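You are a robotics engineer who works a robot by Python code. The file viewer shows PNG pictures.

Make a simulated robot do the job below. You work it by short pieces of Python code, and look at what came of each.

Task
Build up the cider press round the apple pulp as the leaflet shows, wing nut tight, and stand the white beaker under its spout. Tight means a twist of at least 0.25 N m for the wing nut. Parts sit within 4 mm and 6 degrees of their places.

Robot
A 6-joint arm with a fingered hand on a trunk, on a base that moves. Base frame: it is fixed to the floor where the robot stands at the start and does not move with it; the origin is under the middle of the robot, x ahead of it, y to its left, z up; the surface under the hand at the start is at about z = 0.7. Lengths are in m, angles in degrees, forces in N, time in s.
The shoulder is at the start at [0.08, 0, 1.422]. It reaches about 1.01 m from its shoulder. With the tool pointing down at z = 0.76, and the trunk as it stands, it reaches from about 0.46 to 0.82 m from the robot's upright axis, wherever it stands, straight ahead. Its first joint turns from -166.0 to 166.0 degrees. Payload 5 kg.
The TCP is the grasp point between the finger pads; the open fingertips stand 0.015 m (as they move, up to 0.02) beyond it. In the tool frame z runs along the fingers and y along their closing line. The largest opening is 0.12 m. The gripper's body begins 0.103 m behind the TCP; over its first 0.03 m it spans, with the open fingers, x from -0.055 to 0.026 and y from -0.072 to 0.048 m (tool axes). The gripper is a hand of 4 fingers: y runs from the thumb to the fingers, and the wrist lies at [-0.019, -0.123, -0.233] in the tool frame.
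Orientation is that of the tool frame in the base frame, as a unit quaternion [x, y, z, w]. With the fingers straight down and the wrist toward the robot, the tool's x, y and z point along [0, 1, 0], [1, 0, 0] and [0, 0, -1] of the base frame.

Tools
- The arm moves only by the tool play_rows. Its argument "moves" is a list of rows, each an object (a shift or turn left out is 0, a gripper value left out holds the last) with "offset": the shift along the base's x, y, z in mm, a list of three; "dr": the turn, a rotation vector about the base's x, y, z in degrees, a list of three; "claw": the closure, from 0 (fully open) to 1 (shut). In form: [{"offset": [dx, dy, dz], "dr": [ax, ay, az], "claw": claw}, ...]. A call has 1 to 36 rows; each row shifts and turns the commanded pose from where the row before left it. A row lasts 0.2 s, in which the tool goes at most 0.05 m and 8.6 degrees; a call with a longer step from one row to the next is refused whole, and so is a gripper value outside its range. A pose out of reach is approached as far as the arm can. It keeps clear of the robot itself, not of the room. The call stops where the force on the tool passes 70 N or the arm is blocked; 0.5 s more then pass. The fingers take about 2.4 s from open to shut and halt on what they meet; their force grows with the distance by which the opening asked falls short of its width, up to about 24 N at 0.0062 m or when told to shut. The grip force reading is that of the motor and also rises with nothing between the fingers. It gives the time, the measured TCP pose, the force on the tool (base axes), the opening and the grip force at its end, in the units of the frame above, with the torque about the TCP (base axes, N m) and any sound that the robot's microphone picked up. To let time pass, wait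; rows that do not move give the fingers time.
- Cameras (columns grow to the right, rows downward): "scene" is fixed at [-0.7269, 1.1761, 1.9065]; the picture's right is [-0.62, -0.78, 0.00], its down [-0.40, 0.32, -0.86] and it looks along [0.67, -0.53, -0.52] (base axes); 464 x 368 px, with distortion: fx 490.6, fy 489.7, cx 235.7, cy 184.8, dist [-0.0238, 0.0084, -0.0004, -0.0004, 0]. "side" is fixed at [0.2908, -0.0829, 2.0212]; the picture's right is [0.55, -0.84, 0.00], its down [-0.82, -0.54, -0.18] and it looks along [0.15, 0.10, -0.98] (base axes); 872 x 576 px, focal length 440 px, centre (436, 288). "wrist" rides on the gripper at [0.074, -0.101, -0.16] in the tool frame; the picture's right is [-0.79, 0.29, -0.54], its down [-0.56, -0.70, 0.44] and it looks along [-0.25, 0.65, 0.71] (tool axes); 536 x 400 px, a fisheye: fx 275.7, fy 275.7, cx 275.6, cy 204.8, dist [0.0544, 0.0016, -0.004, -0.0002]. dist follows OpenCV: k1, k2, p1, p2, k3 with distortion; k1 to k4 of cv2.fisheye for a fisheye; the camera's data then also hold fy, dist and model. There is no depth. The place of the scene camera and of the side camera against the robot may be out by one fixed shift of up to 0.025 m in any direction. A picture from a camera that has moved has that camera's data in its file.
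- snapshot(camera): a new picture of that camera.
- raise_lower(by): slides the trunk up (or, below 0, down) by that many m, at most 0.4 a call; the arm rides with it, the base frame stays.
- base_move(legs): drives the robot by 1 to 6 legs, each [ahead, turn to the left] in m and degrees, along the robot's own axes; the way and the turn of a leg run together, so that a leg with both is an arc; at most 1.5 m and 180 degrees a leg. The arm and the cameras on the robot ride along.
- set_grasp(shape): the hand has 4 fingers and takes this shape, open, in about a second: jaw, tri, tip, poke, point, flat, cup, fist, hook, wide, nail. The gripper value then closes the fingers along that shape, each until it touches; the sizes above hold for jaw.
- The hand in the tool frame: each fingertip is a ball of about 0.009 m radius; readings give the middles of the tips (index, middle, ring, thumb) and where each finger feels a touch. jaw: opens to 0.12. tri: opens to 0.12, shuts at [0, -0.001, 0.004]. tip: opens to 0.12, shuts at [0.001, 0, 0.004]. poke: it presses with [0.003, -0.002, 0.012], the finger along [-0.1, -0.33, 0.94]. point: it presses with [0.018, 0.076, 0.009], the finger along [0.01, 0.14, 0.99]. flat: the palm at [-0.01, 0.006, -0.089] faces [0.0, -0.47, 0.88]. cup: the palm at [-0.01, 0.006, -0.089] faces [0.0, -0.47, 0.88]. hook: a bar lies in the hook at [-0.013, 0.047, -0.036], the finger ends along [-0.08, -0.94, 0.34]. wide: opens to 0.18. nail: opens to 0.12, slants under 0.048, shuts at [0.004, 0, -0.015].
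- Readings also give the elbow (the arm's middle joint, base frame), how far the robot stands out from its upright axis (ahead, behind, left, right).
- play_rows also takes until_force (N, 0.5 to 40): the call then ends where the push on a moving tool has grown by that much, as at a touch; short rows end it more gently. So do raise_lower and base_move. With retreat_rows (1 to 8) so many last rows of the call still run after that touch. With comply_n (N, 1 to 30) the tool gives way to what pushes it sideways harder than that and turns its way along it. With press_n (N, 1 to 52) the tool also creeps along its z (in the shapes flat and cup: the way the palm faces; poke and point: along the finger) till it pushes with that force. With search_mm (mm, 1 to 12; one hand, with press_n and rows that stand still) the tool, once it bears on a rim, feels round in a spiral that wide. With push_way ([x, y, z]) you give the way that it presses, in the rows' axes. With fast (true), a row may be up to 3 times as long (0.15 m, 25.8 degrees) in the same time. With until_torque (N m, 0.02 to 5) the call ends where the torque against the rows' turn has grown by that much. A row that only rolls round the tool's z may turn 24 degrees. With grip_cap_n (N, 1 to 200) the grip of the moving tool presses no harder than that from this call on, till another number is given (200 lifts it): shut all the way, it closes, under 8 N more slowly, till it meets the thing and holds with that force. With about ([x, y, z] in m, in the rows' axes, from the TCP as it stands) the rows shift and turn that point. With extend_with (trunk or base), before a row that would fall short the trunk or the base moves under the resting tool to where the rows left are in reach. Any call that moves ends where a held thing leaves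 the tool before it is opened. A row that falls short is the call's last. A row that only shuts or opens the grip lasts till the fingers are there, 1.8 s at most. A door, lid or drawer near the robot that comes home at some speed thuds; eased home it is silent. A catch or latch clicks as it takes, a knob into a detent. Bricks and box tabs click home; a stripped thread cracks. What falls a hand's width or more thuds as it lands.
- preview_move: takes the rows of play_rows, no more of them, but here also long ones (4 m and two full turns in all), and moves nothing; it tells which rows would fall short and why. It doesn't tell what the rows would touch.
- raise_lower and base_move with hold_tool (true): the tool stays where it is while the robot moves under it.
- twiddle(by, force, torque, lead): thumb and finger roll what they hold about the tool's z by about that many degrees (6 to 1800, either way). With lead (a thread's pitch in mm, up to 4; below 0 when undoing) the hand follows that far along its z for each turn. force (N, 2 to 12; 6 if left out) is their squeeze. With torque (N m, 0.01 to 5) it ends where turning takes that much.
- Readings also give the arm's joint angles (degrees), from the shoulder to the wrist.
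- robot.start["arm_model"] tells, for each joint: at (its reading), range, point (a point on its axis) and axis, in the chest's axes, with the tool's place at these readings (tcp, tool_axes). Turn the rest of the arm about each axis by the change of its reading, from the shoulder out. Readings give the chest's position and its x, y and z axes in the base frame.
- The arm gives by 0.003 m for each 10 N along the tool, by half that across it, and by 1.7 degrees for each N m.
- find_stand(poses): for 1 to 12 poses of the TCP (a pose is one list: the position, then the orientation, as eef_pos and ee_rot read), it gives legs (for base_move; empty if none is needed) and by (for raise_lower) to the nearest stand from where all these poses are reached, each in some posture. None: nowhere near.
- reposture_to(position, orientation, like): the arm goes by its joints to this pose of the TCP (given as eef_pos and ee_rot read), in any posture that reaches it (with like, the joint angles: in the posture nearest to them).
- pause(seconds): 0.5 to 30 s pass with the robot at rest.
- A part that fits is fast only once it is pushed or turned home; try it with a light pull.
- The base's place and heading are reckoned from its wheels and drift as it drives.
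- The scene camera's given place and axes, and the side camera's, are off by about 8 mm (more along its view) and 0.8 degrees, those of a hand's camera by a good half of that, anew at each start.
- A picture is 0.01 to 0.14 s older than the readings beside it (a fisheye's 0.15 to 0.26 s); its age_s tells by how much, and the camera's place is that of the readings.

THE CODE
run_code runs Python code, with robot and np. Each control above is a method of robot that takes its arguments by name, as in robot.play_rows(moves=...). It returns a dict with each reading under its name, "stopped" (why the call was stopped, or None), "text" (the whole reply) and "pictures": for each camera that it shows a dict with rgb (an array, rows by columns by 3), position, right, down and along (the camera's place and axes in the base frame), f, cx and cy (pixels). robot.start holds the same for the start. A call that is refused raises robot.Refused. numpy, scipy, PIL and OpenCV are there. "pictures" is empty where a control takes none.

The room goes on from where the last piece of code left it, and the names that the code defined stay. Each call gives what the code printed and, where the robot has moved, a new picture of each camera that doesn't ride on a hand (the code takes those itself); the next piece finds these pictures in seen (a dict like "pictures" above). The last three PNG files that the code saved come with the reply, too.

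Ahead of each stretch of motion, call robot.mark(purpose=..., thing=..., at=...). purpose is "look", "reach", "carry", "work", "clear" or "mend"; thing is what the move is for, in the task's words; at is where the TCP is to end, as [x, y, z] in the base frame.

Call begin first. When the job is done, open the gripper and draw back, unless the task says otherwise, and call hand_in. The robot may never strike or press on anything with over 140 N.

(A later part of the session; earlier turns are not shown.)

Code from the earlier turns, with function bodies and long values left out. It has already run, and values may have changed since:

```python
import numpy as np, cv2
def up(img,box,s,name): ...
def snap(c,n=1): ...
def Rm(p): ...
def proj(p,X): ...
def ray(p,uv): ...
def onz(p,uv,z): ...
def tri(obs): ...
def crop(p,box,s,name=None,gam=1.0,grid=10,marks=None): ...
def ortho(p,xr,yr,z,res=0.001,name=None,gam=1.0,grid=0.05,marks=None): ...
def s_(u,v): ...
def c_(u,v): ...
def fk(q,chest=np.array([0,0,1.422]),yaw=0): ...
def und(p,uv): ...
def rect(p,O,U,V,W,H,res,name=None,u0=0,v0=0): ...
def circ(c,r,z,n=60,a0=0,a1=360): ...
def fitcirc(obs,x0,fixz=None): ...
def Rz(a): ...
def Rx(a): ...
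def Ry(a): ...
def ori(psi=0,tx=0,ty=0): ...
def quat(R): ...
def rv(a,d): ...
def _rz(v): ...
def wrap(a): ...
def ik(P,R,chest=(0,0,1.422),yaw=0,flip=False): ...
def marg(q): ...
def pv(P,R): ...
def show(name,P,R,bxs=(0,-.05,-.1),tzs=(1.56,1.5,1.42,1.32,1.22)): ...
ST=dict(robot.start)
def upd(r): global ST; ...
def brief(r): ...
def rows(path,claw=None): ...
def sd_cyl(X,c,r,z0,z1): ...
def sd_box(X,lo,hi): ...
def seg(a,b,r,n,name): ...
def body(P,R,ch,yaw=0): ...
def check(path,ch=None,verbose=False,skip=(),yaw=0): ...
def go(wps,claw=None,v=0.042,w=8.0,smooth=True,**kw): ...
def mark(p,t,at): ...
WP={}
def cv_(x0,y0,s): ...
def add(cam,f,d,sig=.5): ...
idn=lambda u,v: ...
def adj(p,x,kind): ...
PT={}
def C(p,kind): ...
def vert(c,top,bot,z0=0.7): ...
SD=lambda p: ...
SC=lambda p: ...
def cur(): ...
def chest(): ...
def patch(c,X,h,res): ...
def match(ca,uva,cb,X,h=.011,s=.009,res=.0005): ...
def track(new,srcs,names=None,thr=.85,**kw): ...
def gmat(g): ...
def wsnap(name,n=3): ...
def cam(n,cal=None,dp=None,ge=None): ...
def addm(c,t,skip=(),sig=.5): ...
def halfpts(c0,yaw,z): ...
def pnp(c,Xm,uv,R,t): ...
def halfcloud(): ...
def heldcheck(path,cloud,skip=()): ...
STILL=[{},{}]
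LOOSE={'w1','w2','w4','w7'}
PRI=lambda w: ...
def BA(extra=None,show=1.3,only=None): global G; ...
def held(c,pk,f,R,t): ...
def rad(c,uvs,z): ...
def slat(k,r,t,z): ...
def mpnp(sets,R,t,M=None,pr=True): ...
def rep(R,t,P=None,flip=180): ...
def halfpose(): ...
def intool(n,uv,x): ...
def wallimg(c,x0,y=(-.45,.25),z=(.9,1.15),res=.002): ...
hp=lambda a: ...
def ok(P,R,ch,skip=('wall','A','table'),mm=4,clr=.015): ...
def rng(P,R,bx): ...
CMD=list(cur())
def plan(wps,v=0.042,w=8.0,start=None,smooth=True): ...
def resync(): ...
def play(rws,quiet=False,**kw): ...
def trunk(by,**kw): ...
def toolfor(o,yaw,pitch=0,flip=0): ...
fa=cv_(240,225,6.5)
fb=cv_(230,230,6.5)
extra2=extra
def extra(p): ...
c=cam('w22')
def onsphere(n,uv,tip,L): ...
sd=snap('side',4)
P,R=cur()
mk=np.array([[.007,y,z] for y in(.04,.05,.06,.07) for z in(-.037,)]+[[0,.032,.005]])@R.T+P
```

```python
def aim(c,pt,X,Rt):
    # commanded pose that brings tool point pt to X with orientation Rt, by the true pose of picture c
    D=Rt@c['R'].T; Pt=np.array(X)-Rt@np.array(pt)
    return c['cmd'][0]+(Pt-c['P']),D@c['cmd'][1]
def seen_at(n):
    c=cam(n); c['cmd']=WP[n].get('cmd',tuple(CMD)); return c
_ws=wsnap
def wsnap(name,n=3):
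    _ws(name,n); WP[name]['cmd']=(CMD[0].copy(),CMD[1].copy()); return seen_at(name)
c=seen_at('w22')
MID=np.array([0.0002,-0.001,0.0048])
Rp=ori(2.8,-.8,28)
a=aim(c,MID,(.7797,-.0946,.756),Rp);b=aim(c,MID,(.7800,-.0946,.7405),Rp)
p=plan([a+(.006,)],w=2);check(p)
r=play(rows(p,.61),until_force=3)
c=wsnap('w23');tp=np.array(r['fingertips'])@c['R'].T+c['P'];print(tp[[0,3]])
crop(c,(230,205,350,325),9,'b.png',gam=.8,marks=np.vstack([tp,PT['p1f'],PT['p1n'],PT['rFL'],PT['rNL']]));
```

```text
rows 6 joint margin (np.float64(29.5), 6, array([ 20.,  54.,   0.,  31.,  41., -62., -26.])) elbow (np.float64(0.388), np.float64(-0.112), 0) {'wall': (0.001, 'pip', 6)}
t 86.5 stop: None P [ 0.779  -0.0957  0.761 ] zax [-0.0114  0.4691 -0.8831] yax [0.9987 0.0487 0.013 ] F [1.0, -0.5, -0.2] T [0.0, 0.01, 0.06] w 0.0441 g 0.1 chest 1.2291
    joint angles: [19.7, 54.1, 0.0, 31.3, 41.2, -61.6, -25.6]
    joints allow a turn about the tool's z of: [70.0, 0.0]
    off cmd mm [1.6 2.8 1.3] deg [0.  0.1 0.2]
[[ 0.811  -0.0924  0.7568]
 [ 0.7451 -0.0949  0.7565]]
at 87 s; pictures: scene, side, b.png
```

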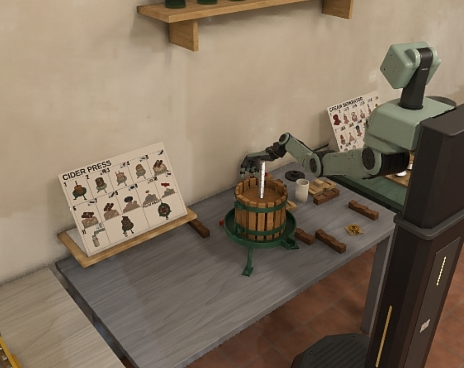

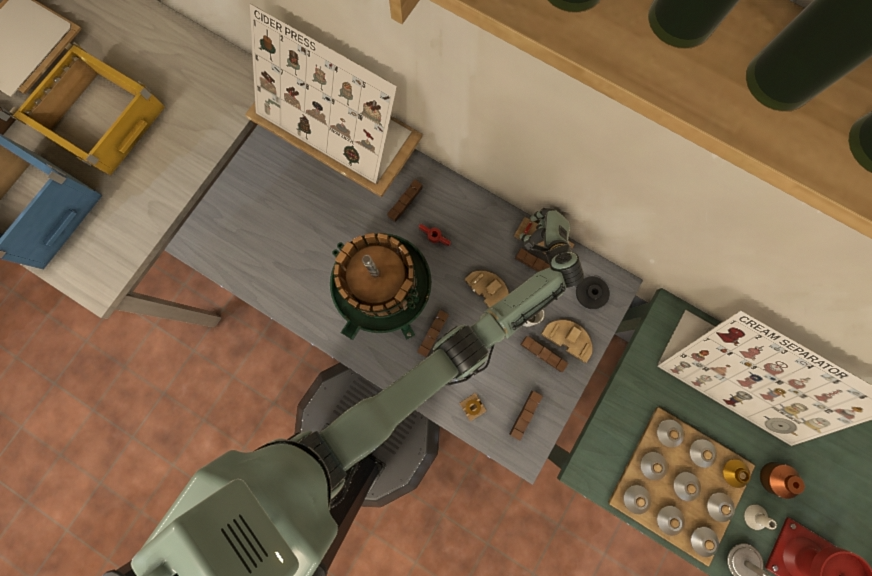

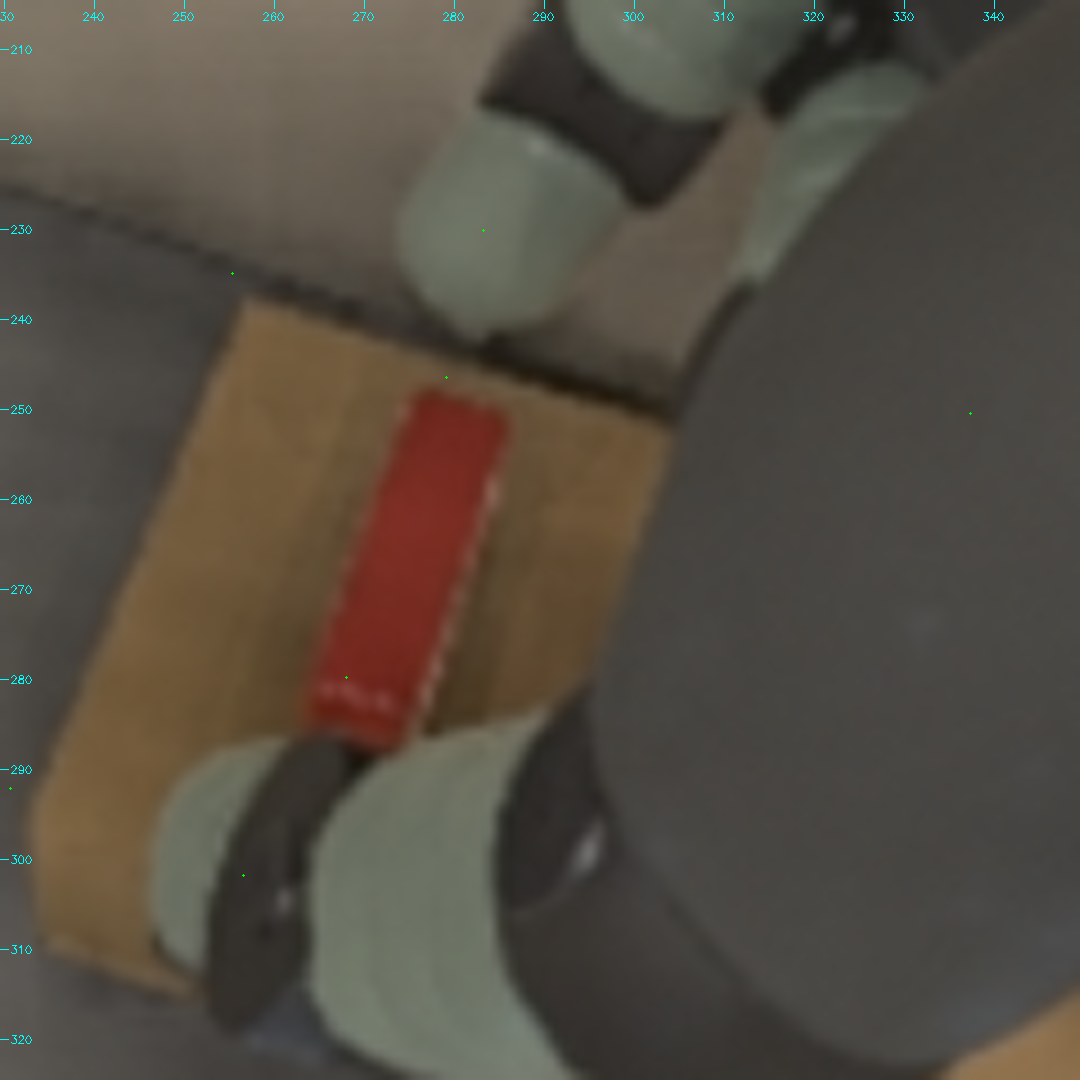

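```python
P,R=CMD
r=play(rows(plan([(P+[0,-.0022,-.005],R,.003),(P+[0,-.0022,-.0165],R,.002)],smooth=False),.61)+STILL,until_force=2)
c=wsnap('w24');tp=np.array(r['fingertips'])@c['R'].T+c['P'];print(tp[[0,3]])
crop(c,(230,205,350,325),9,'b.png',gam=.8,marks=np.vstack([tp,PT['p1f'],PT['p1n'],PT['rFL'],PT['rNL']]));
```

```text
t 89.0 stop: stopped in row 10: the force on the tool changed by as much as was asked; the commanded pose now lies on the row's line, as far along as the tool got P [ 0.7796 -0.0985  0.7464] zax [-0.01    0.4679 -0.8837] yax [0.9987 0.0484 0.0143] F [0.3, 0.1, 1.2] T [0.08, -0.06, 0.04] w 0.0446 g 0.0 chest 1.2291
    mean force: [0.12, -0.01, 0.92]
    touch: [[-0.0041, 0.0314, 0.0112], -, -, -]
    joint angles: [19.9, 56.7, 0.0, 23.3, 43.5, -57.7, -30.0]
    joints allow a turn about the tool's z of: [70.0, 0.0]
    stopped in row 10: the force on the tool changed by as much as was asked; the commanded pose now lies on the row's line, as far along as the tool got
    off cmd mm [0. 0. 0.] deg [0. 0. 0.]
[[ 0.8115 -0.0952  0.7423]
 [ 0.7457 -0.0977  0.7419]]
at 89 s; pictures: scene, side, b.png
```

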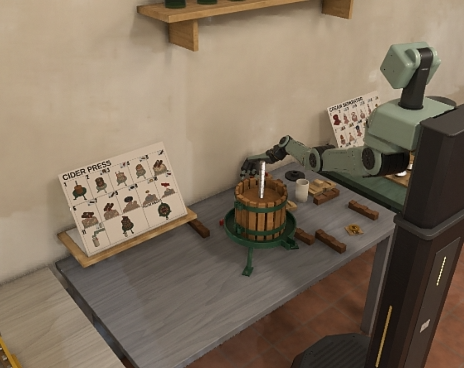

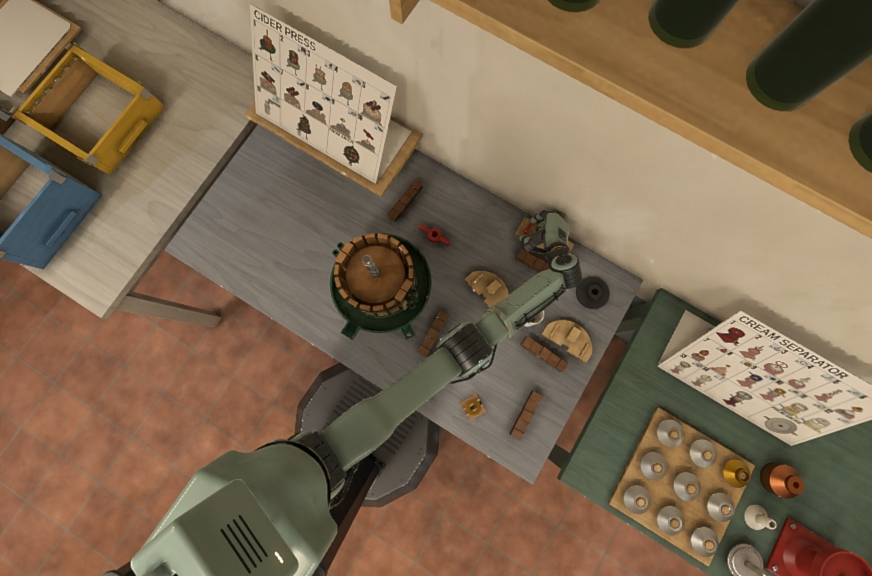

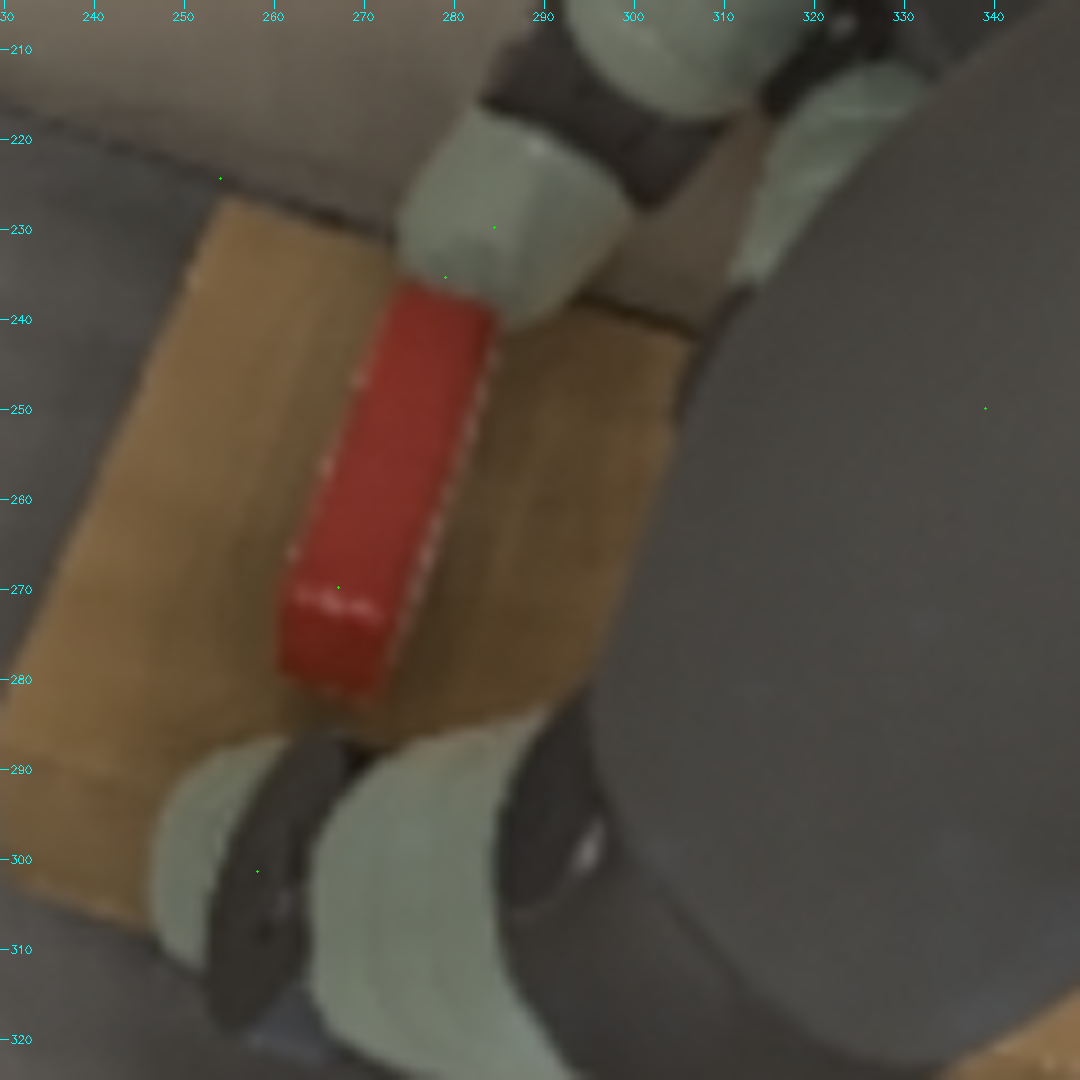

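```python
r=play([{'offset':[1.0,.7,.7],'claw':.66},{'offset':[1.0,0,0],'claw':.70},{'claw':1.0}]+STILL,grip_cap_n=15);print(r['fingertips'])
c=wsnap('w25');tp=np.array(r['fingertips'])@c['R'].T+c['P'];print(tp[[0,3]])
crop(c,(230,205,350,325),9,'b.png',gam=.7,marks=np.vstack([tp,PT['p1f'],PT['p1n'],PT['rFL'],PT['rNL']]));
```

```text
t 90.4 stop: None P [ 0.7816 -0.0982  0.7469] zax [-0.0127  0.4678 -0.8837] yax [0.9987 0.049  0.0116] F [0.5, -0.3, 0.4] T [-0.01, 0.0, -0.02] w 0.0384 g 6.7 chest 1.2291
    mean force: [-0.08, -0.34, 0.52]
    touch: [[-0.0057, 0.0301, 0.0141], -, -, [-0.0061, -0.03, 0.0144]]
    joint angles: [19.8, 57.3, 0.0, 22.2, 43.6, -57.2, -30.2]
    joints allow a turn about the tool's z of: [70.0, 0.0]
    off cmd mm [ 0.  -0.4 -0.2] deg [-0.   0.2  0. ]
[[0.0013, 0.0292, 0.0053], [-0.0102, -0.0053, -0.0679], [-0.0336, -0.007, -0.0757], [0.0006, -0.0287, 0.0042]]
[[ 0.8107 -0.0932  0.7432]
 [ 0.7529 -0.0971  0.7431]]
at 90 s; pictures: scene, side, b.png
```

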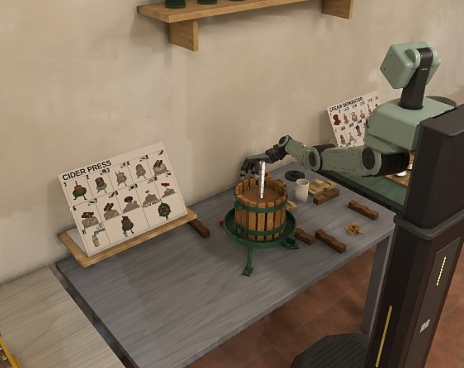

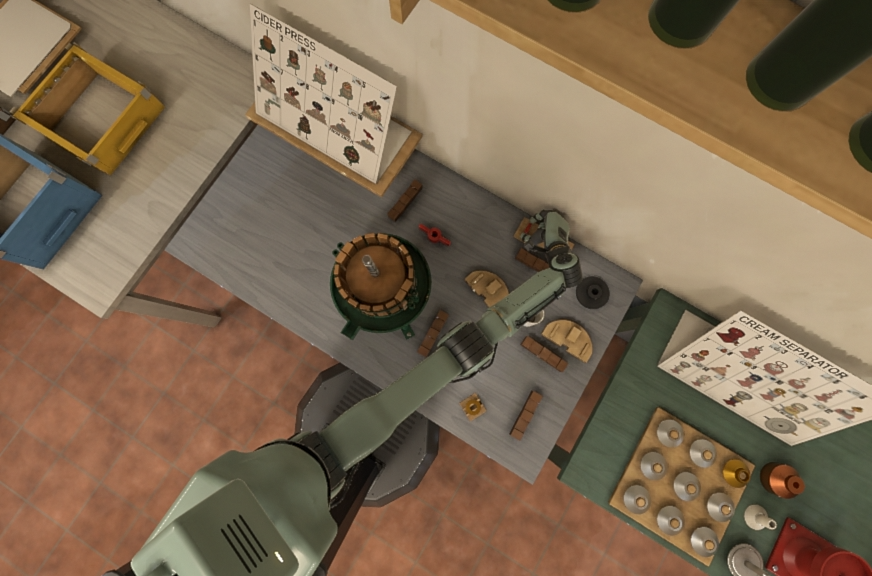

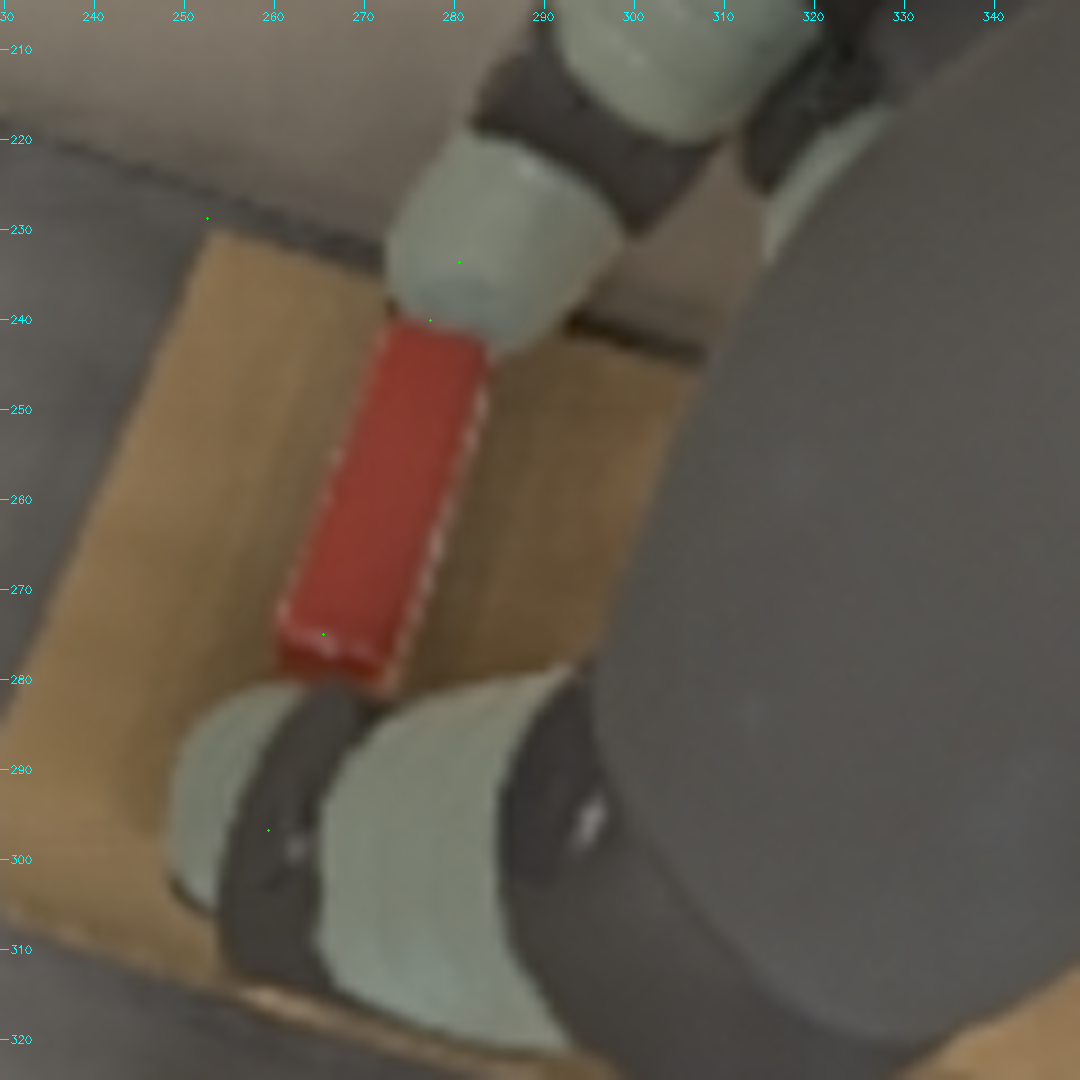

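```python
r=play([{'offset':[.8,0,1.5],'claw':1.0},{},{},{}]);print(r['fingertips'])
c=wsnap('w26');tp=np.array(r['fingertips'])@c['R'].T+c['P'];print(tp[[0,3]])
crop(c,(230,205,350,325),9,'b.png',gam=.7,marks=np.vstack([tp,PT['p1f'],PT['p1n'],PT['rFL'],PT['rNL']]));
```

```text
t 91.6 stop: None P [ 0.7833 -0.0977  0.7484] zax [-0.0093  0.4679 -0.8837] yax [0.9989 0.0456 0.0136] F [-1.2, 0.4, -2.3] T [0.02, 0.04, -0.03] w 0.0379 g 14.9 chest 1.2291
    mean force: [-0.31, -0.25, -2.5]
    touch: [[-0.0066, 0.0294, 0.0143], -, -, [-0.0071, -0.0306, 0.0137]]
    joint angles: [19.6, 57.5, 0.0, 22.2, 43.4, -57.3, -30.0]
    joints allow a turn about the tool's z of: [70.0, 0.0]
    off cmd mm [ 0.9  0.1 -0.2] deg [ 0.   0.  -0.2]
[[-0.0005, 0.0278, 0.0044], [-0.0109, -0.0024, -0.0686], [-0.0331, -0.0055, -0.0769], [0.0, -0.0291, 0.0033]]
[[ 0.811  -0.0948  0.7446]
 [ 0.7542 -0.0976  0.7452]]
at 92 s; pictures: scene, side, b.png
```

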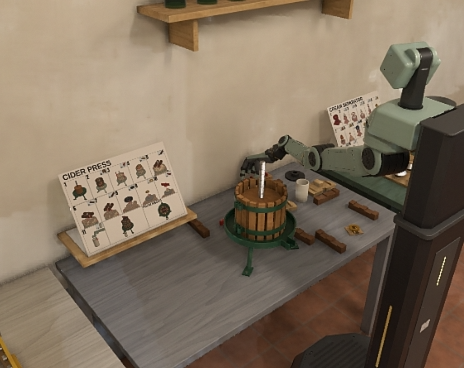

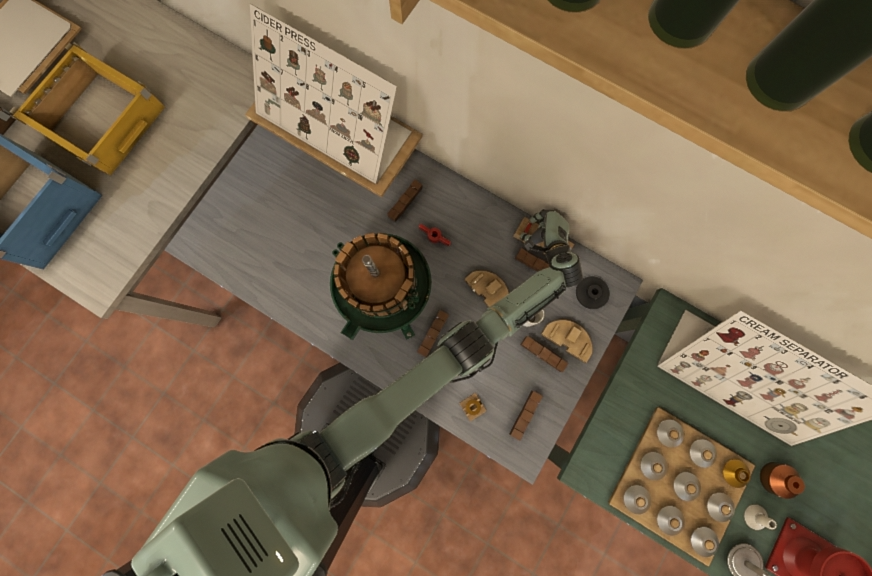

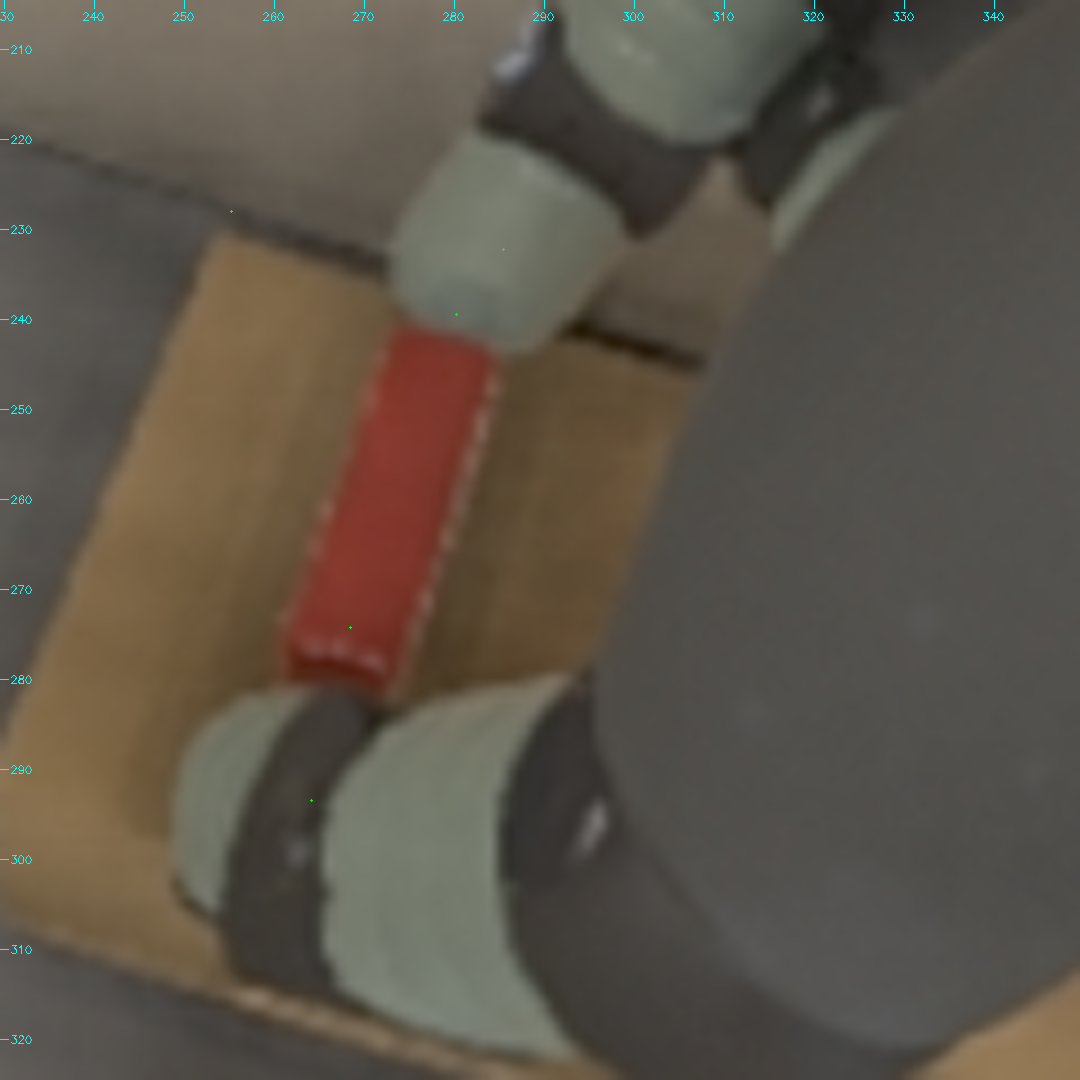

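```python
mark('mend','pin',(.783,-.097,.752))
r=play([{'offset':[0,0,-1.3],'claw':1.0},{'claw':.62},{'offset':[0,0,3],'claw':.62},{'offset':[0,0,3.5],'claw':.62},{'claw':.685}]+STILL);print(r['fingertips'])
c=wsnap('w27');tp=np.array(r['fingertips'])@c['R'].T+c['P'];print(tp[[0,3]])
crop(c,(230,205,350,325),9,'b.png',gam=.7,marks=np.vstack([tp,PT['p1f'],PT['p1n'],PT['rFL'],PT['rNL']]));
```

```text
t 94.5 stop: None P [ 0.7812 -0.0989  0.7533] zax [-0.0114  0.4691 -0.8831] yax [0.9987 0.0487 0.013 ] F [-1.2, 0.4, 0.0] T [0.02, 0.0, -0.02] w 0.036 g 0.0 chest 1.2291
    mean force: [0.14, 0.3, -0.27]
    joint angles: [19.8, 56.4, 0.0, 25.4, 42.7, -58.9, -28.5]
    joints allow a turn about the tool's z of: [70.0, 0.0]
    off cmd mm [-1.2 -1.1 -0.5] deg [0.1 0.1 0. ]
[[0.0006, 0.0286, 0.0053], [-0.0116, -0.0056, -0.0556], [-0.0328, -0.0077, -0.0658], [0.0, -0.0291, 0.0033]]
[[ 0.8097 -0.0945  0.7493]
 [ 0.7521 -0.0988  0.75  ]]
at 95 s; pictures: scene, side, b.png
```

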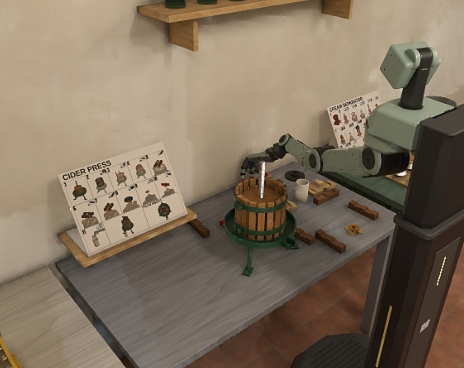

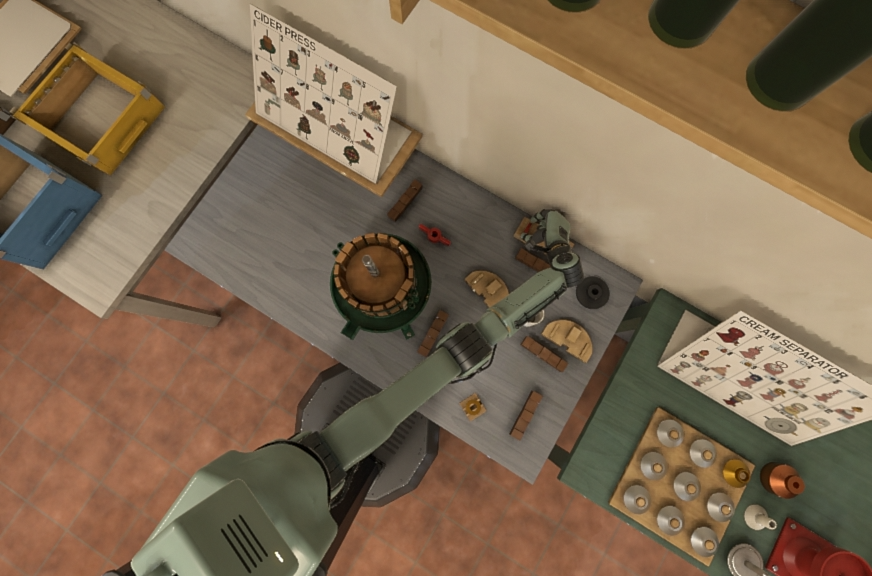

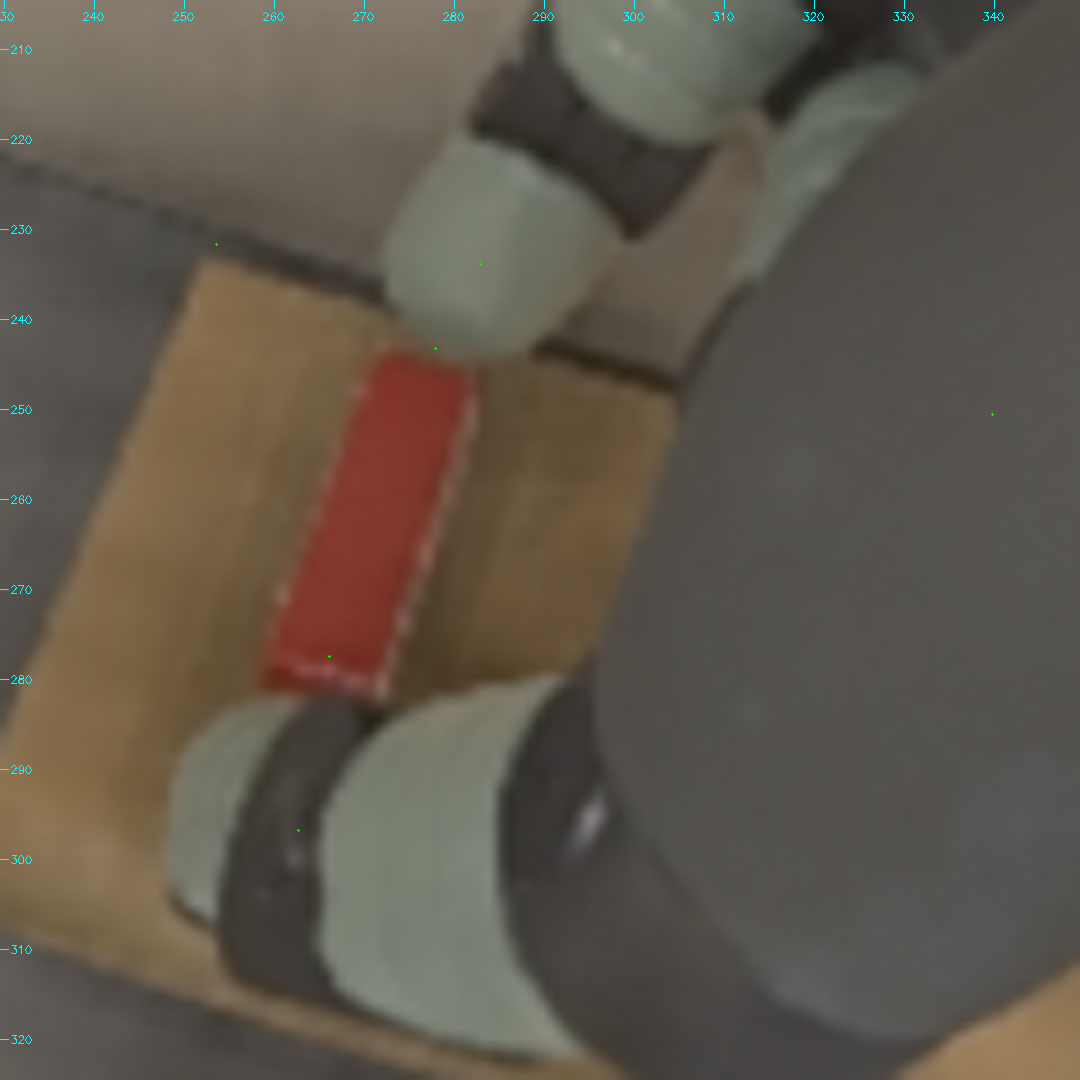

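```python
P,R=CMD
r=play(rows(plan([(P+[.0005,.0008,-.0005],Rz(1.8)@R,.002),(P+[.0005,.0008,-.005],Rz(1.8)@R,.001)],w=1,smooth=False),.685),until_force=1.8)
if r['stopped']:
    r=play([{'offset':[0,0,.2],'claw':1.0}]+STILL+[{}],grip_cap_n=12);print(r['fingertips'])
c=wsnap('w28');tp=np.array(r['fingertips'])@c['R'].T+c['P'];print(tp[[0,3]])
crop(c,(230,205,350,325),9,'b.png',gam=.7,marks=np.vstack([tp,PT['p1f'],PT['p1n'],PT['rFL'],PT['rNL']]));
```

```text
t 96.6 stop: None P [ 0.7818 -0.097   0.7482] zax [-0.0238  0.4702 -0.8822] yax [0.9964 0.0826 0.0172] F [-0.3, 0.4, 1.3] T [0.03, -0.03, 0.02] w 0.036 g 0.0 chest 1.2283
    touch: [[-0.0071, 0.0299, 0.0145], -, -, -]
    joint angles: [19.8, 62.9, 0.0, 10.7, 47.0, -54.4, -37.0]
    joints allow a turn about the tool's z of: [0.0, 0.0]
    off cmd mm [-1.1 -0.  -0.6] deg [ 0.2 -0.1  0.2]
[[ 0.8091 -0.0925  0.7442]
 [ 0.7518 -0.0974  0.7446]]
at 97 s; pictures: scene, side, b.png
```

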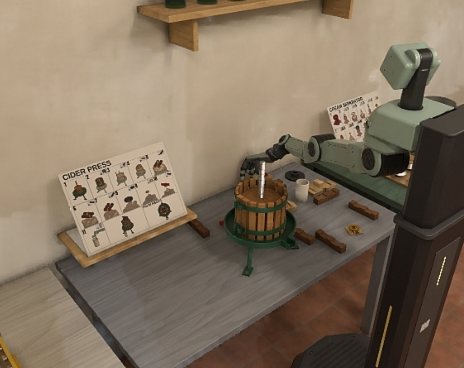

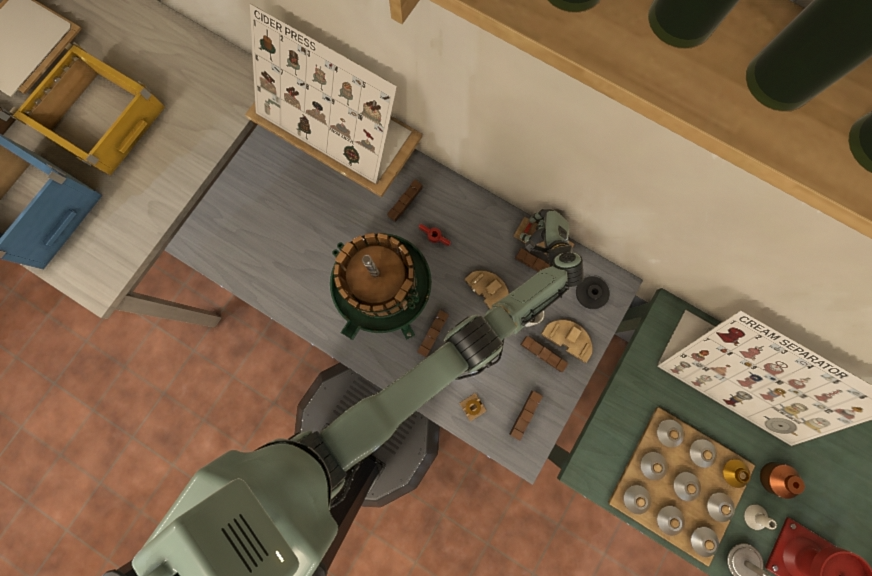

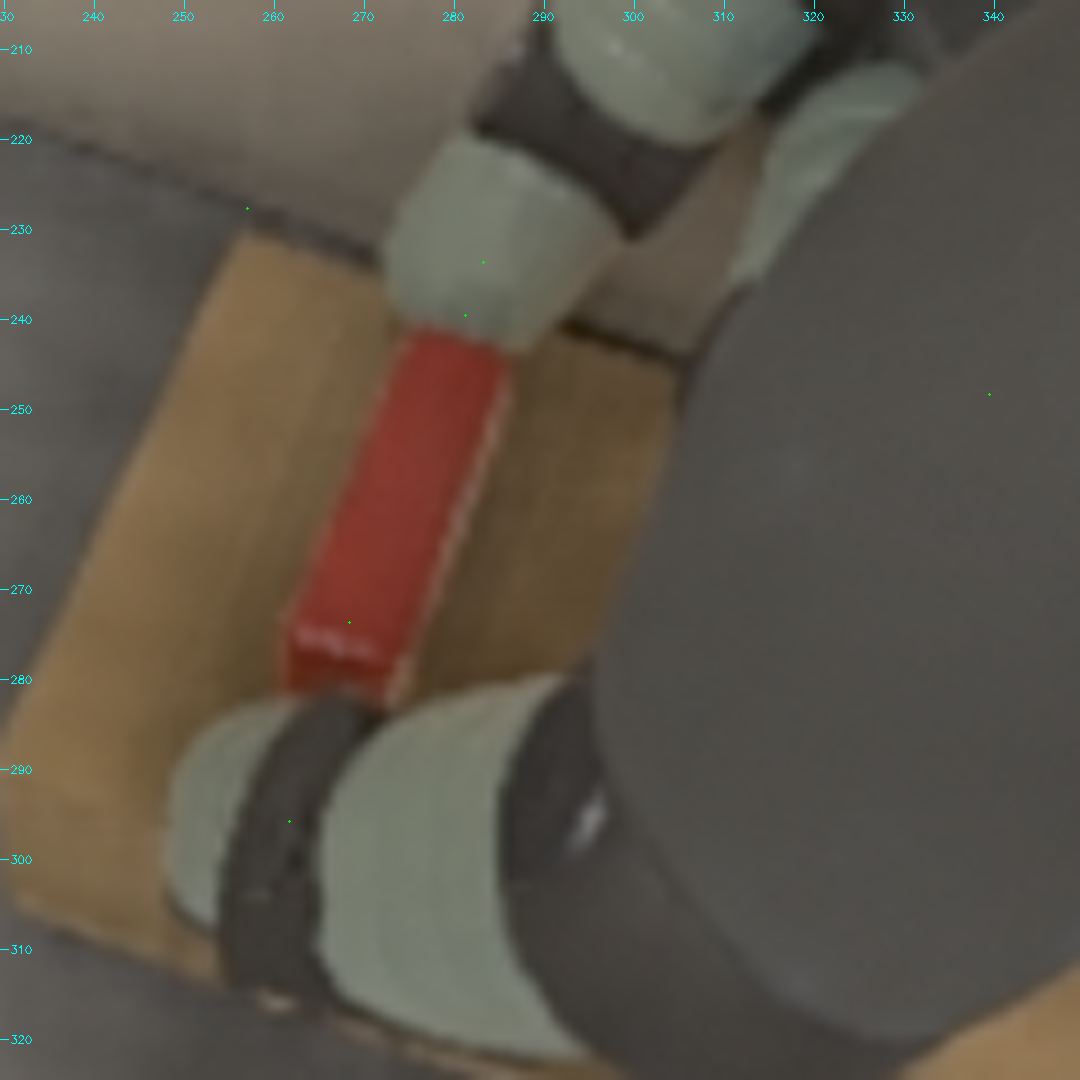

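```python
r=play([{'offset':[1.5,0,1.2],'claw':.685},{'claw':1.0}]+STILL+[{}],grip_cap_n=12);print(r['fingertips'])
c=wsnap('w29');tp=np.array(r['fingertips'])@c['R'].T+c['P'];print(tp[[0,3]])
crop(c,(230,205,350,325),9,'b.png',gam=.7,marks=np.vstack([tp,PT['p1f'],PT['p1n'],PT['rFL'],PT['rNL']]));
```

```text
t 96.8 stop: None P [ 0.7818 -0.097   0.7482] zax [-0.0238  0.4702 -0.8822] yax [0.9964 0.0826 0.0172] F [0.1, 0.3, 1.2] T [0.03, -0.05, 0.01] w 0.036 g 0.0 chest 1.2283
    touch: [[-0.0074, 0.0301, 0.0139], -, -, -]
    joint angles: [19.8, 62.9, 0.0, 10.7, 47.0, -54.4, -37.1]
    out of reach, approached as far as the arm can: row 1 (row 1: the arm is stretched; short by 0.004 m and 0.0 degrees)
    joints allow a turn about the tool's z of: [0.0, 0.0]
    off cmd mm [-2.6 -0.  -1.8] deg [ 0.2 -0.1  0.2]
[[0.0, 0.0275, 0.005], [-0.0116, -0.0056, -0.0556], [-0.0328, -0.0077, -0.0658], [0.0003, -0.03, 0.0037]]
[[ 0.8091 -0.0925  0.7442]
 [ 0.7518 -0.0974  0.7446]]
at 97 s; pictures: scene, side, b.png
```

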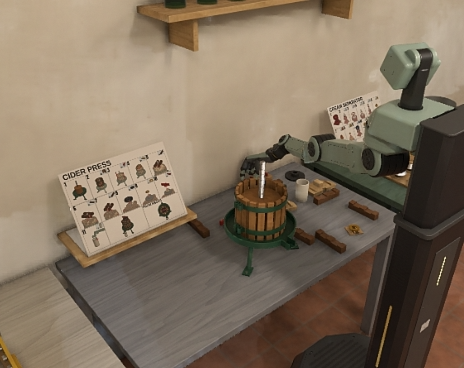

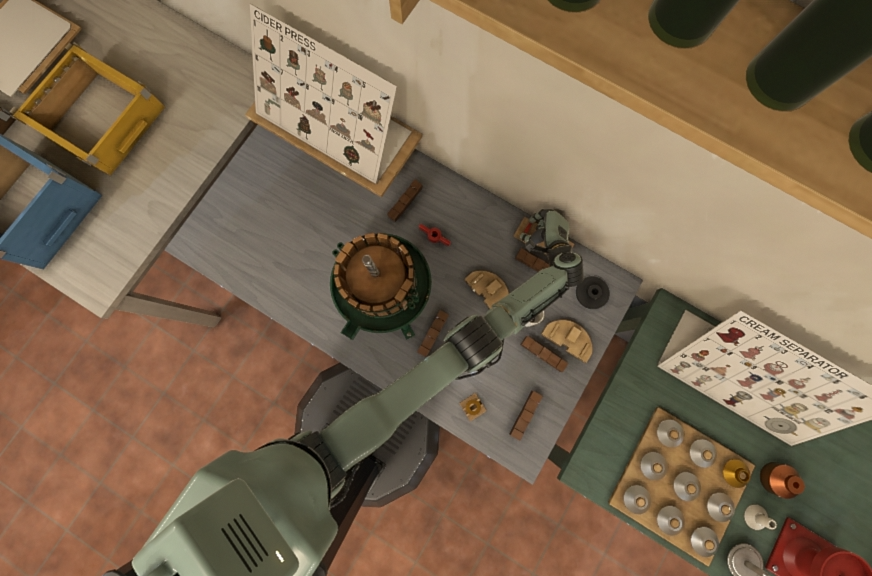

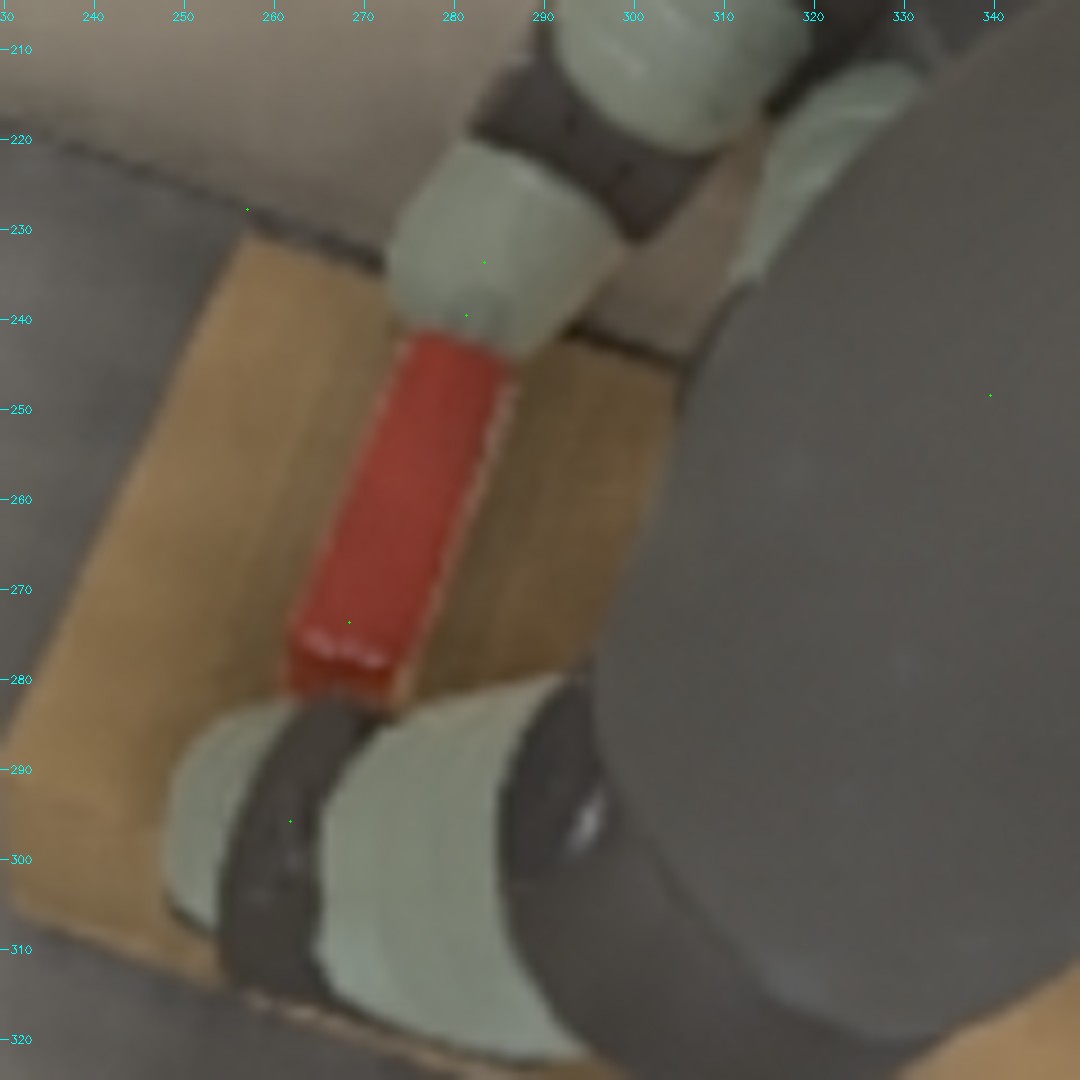

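```python
resync()
_play=play
def play(rws,quiet=False,**kw):
    r=_play(rws,quiet,**kw)
    if 'out of reach' in r['text'] or 'short' in r['text']: resync(); r=dict(r); r['stopped']=r['stopped'] or 'short'
    return r
r=play([{'offset':[-.5,0,4],'claw':.685}]+STILL)
r=trunk(-.05,hold_tool=True);resync()
c=wsnap('w30');tp=np.array(r['fingertips'])@c['R'].T+c['P'];print(tp[[0,3]])
crop(c,(230,205,350,325),9,'b.png',gam=.7,marks=np.vstack([tp,PT['p1f'],PT['p1n'],PT['rFL'],PT['rNL']]));
```

```text
t 98.1 stop: None P [ 0.78   -0.097   0.7541] zax [-0.0261  0.4674 -0.8837] yax [0.9965 0.0819 0.0139] F [0.2, -0.4, 0.0] T [-0.03, 0.01, -0.01] w 0.0358 g 0.1 chest 1.2283
    mean force: [0.0, 0.09, 0.05]
    joint angles: [19.9, 58.3, 0.0, 21.5, 44.0, -58.8, -31.7]
    joints allow a turn about the tool's z of: [70.0, 0.0]
    off cmd mm [-1.3  0.   1.9] deg [-0.2  0.2 -0. ]
t 99.5 stop: None P [ 0.7805 -0.0961  0.7537] zax [-0.0261  0.4674 -0.8837] yax [0.9965 0.0819 0.0139] F [0.1, 0.6, -0.5] T [-0.02, 0.0, -0.02] w 0.0358 g 0.0 chest 1.1794
    joint angles: [19.9, 54.3, 0.0, 38.1, 39.8, -68.2, -22.4]
    off cmd mm [-0.8  0.9  1.5]
[[ 0.8077 -0.0909  0.7499]
 [ 0.7505 -0.0966  0.7501]]
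at 99 s; pictures: scene, side, b.png
```

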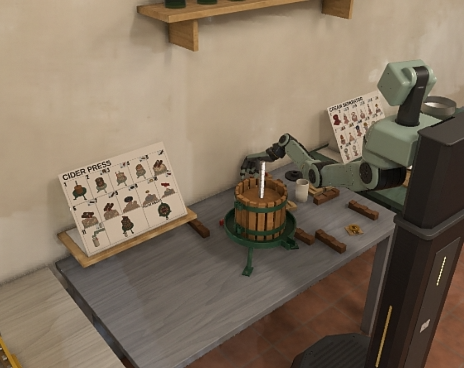

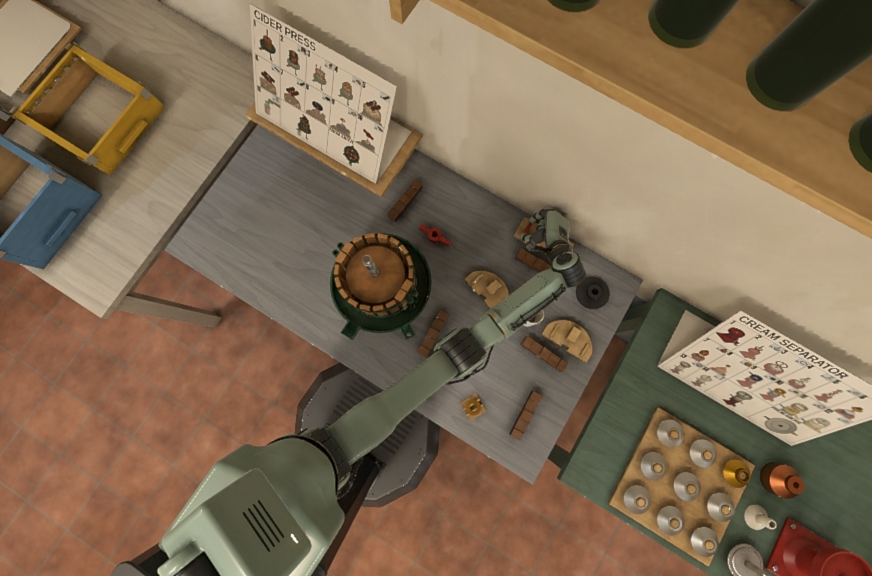

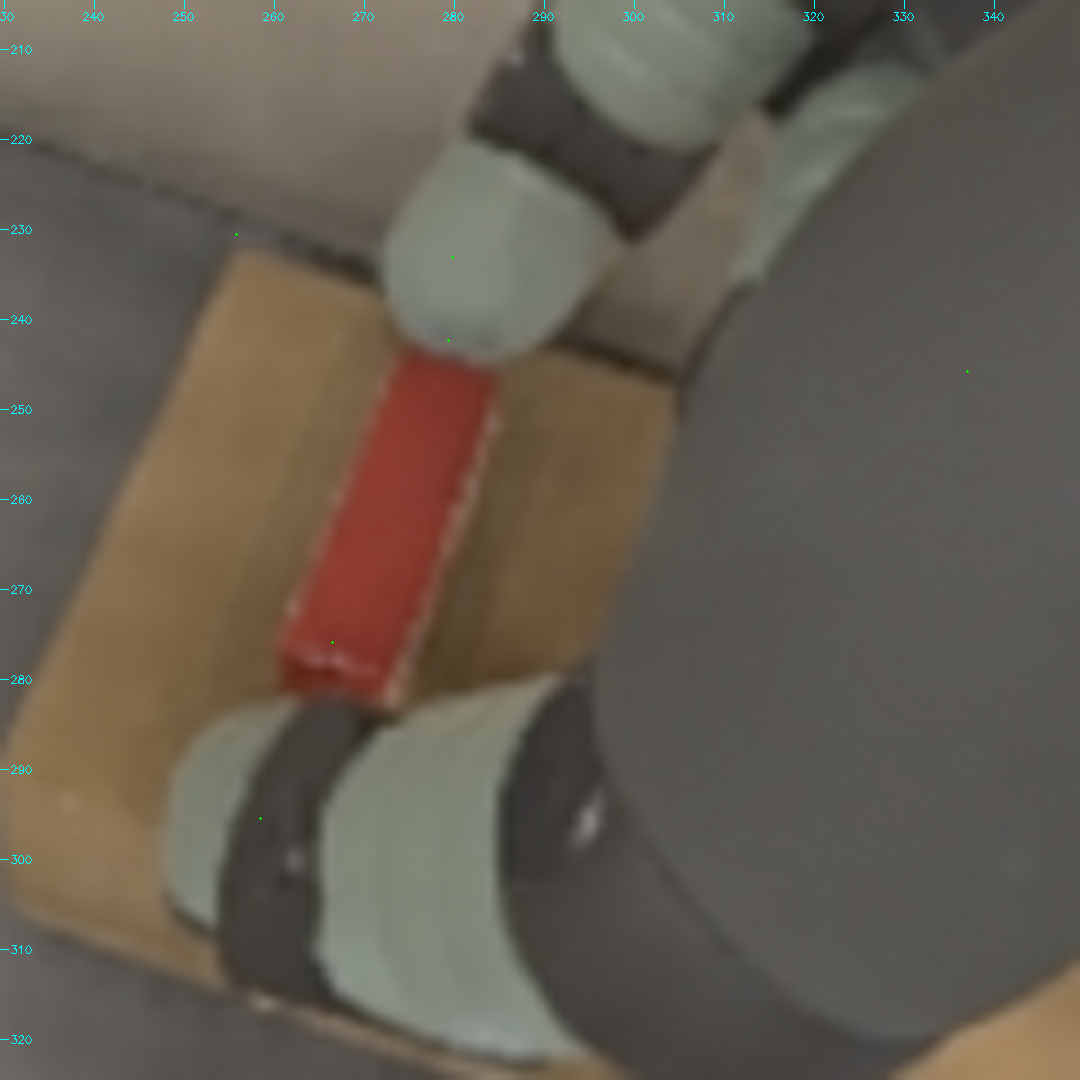

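```python
mark('reach','pin',(.783,-.097,.7495))
r=play([{'offset':[1.3,0,-1]},{'offset':[1.2,0,-1]},{'offset':[0,0,-1.2]},{'offset':[0,0,-1.1]},{}],until_force=1.8)
r=play([{'claw':1.0}]+STILL+[{}],grip_cap_n=12);print(r['fingertips'])
c=wsnap('w31');tp=np.array(r['fingertips'])@c['R'].T+c['P'];print(tp[[0,3]])
crop(c,(230,205,350,325),9,'b.png',gam=.7,marks=np.vstack([tp,PT['p1f'],PT['p1n'],PT['rFL'],PT['rNL']]));
```

```text
t 100.6 stop: None P [ 0.7831 -0.0962  0.7491] zax [-0.0261  0.4674 -0.8837] yax [0.9965 0.0819 0.0139] F [1.0, 0.0, 0.6] T [0.02, -0.05, 0.03] w 0.0358 g 0.1 chest 1.1795
    joint angles: [19.8, 55.3, 0.0, 35.4, 40.3, -66.8, -23.6]
    joints allow a turn about the tool's z of: [70.0, -10.0]
    off cmd mm [ 0.1 -0.1 -0.3] deg [0. 0. 0.]
t 102.4 stop: None P [ 0.7831 -0.096   0.7493] zax [-0.0247  0.4686 -0.883 ] yax [0.9965 0.0816 0.0154] F [-0.1, 0.7, 2.2] T [-0.02, 0.04, -0.04] w 0.0279 g 12.2 chest 1.1795
    mean force: [-0.12, 0.55, 1.15]
    touch: [[0.0021, 0.0162, 0.0047], -, -, [-0.0069, -0.0286, 0.0147]]
    joint angles: [19.8, 55.2, 0.0, 35.5, 40.3, -66.8, -23.4]
    joints allow a turn about the tool's z of: [70.0, -10.0]
    off cmd mm [ 0.1  0.1 -0.1] deg [ 0.1 -0.1 -0. ]
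[[0.0015, 0.0215, 0.0048], [-0.011, -0.0042, -0.0676], [-0.0332, -0.0058, -0.0769], [0.0003, -0.0281, 0.0039]]
[[ 0.8043 -0.0907  0.7461]
 [ 0.755  -0.0962  0.7456]]
at 102 s; pictures: scene, side, b.png
```

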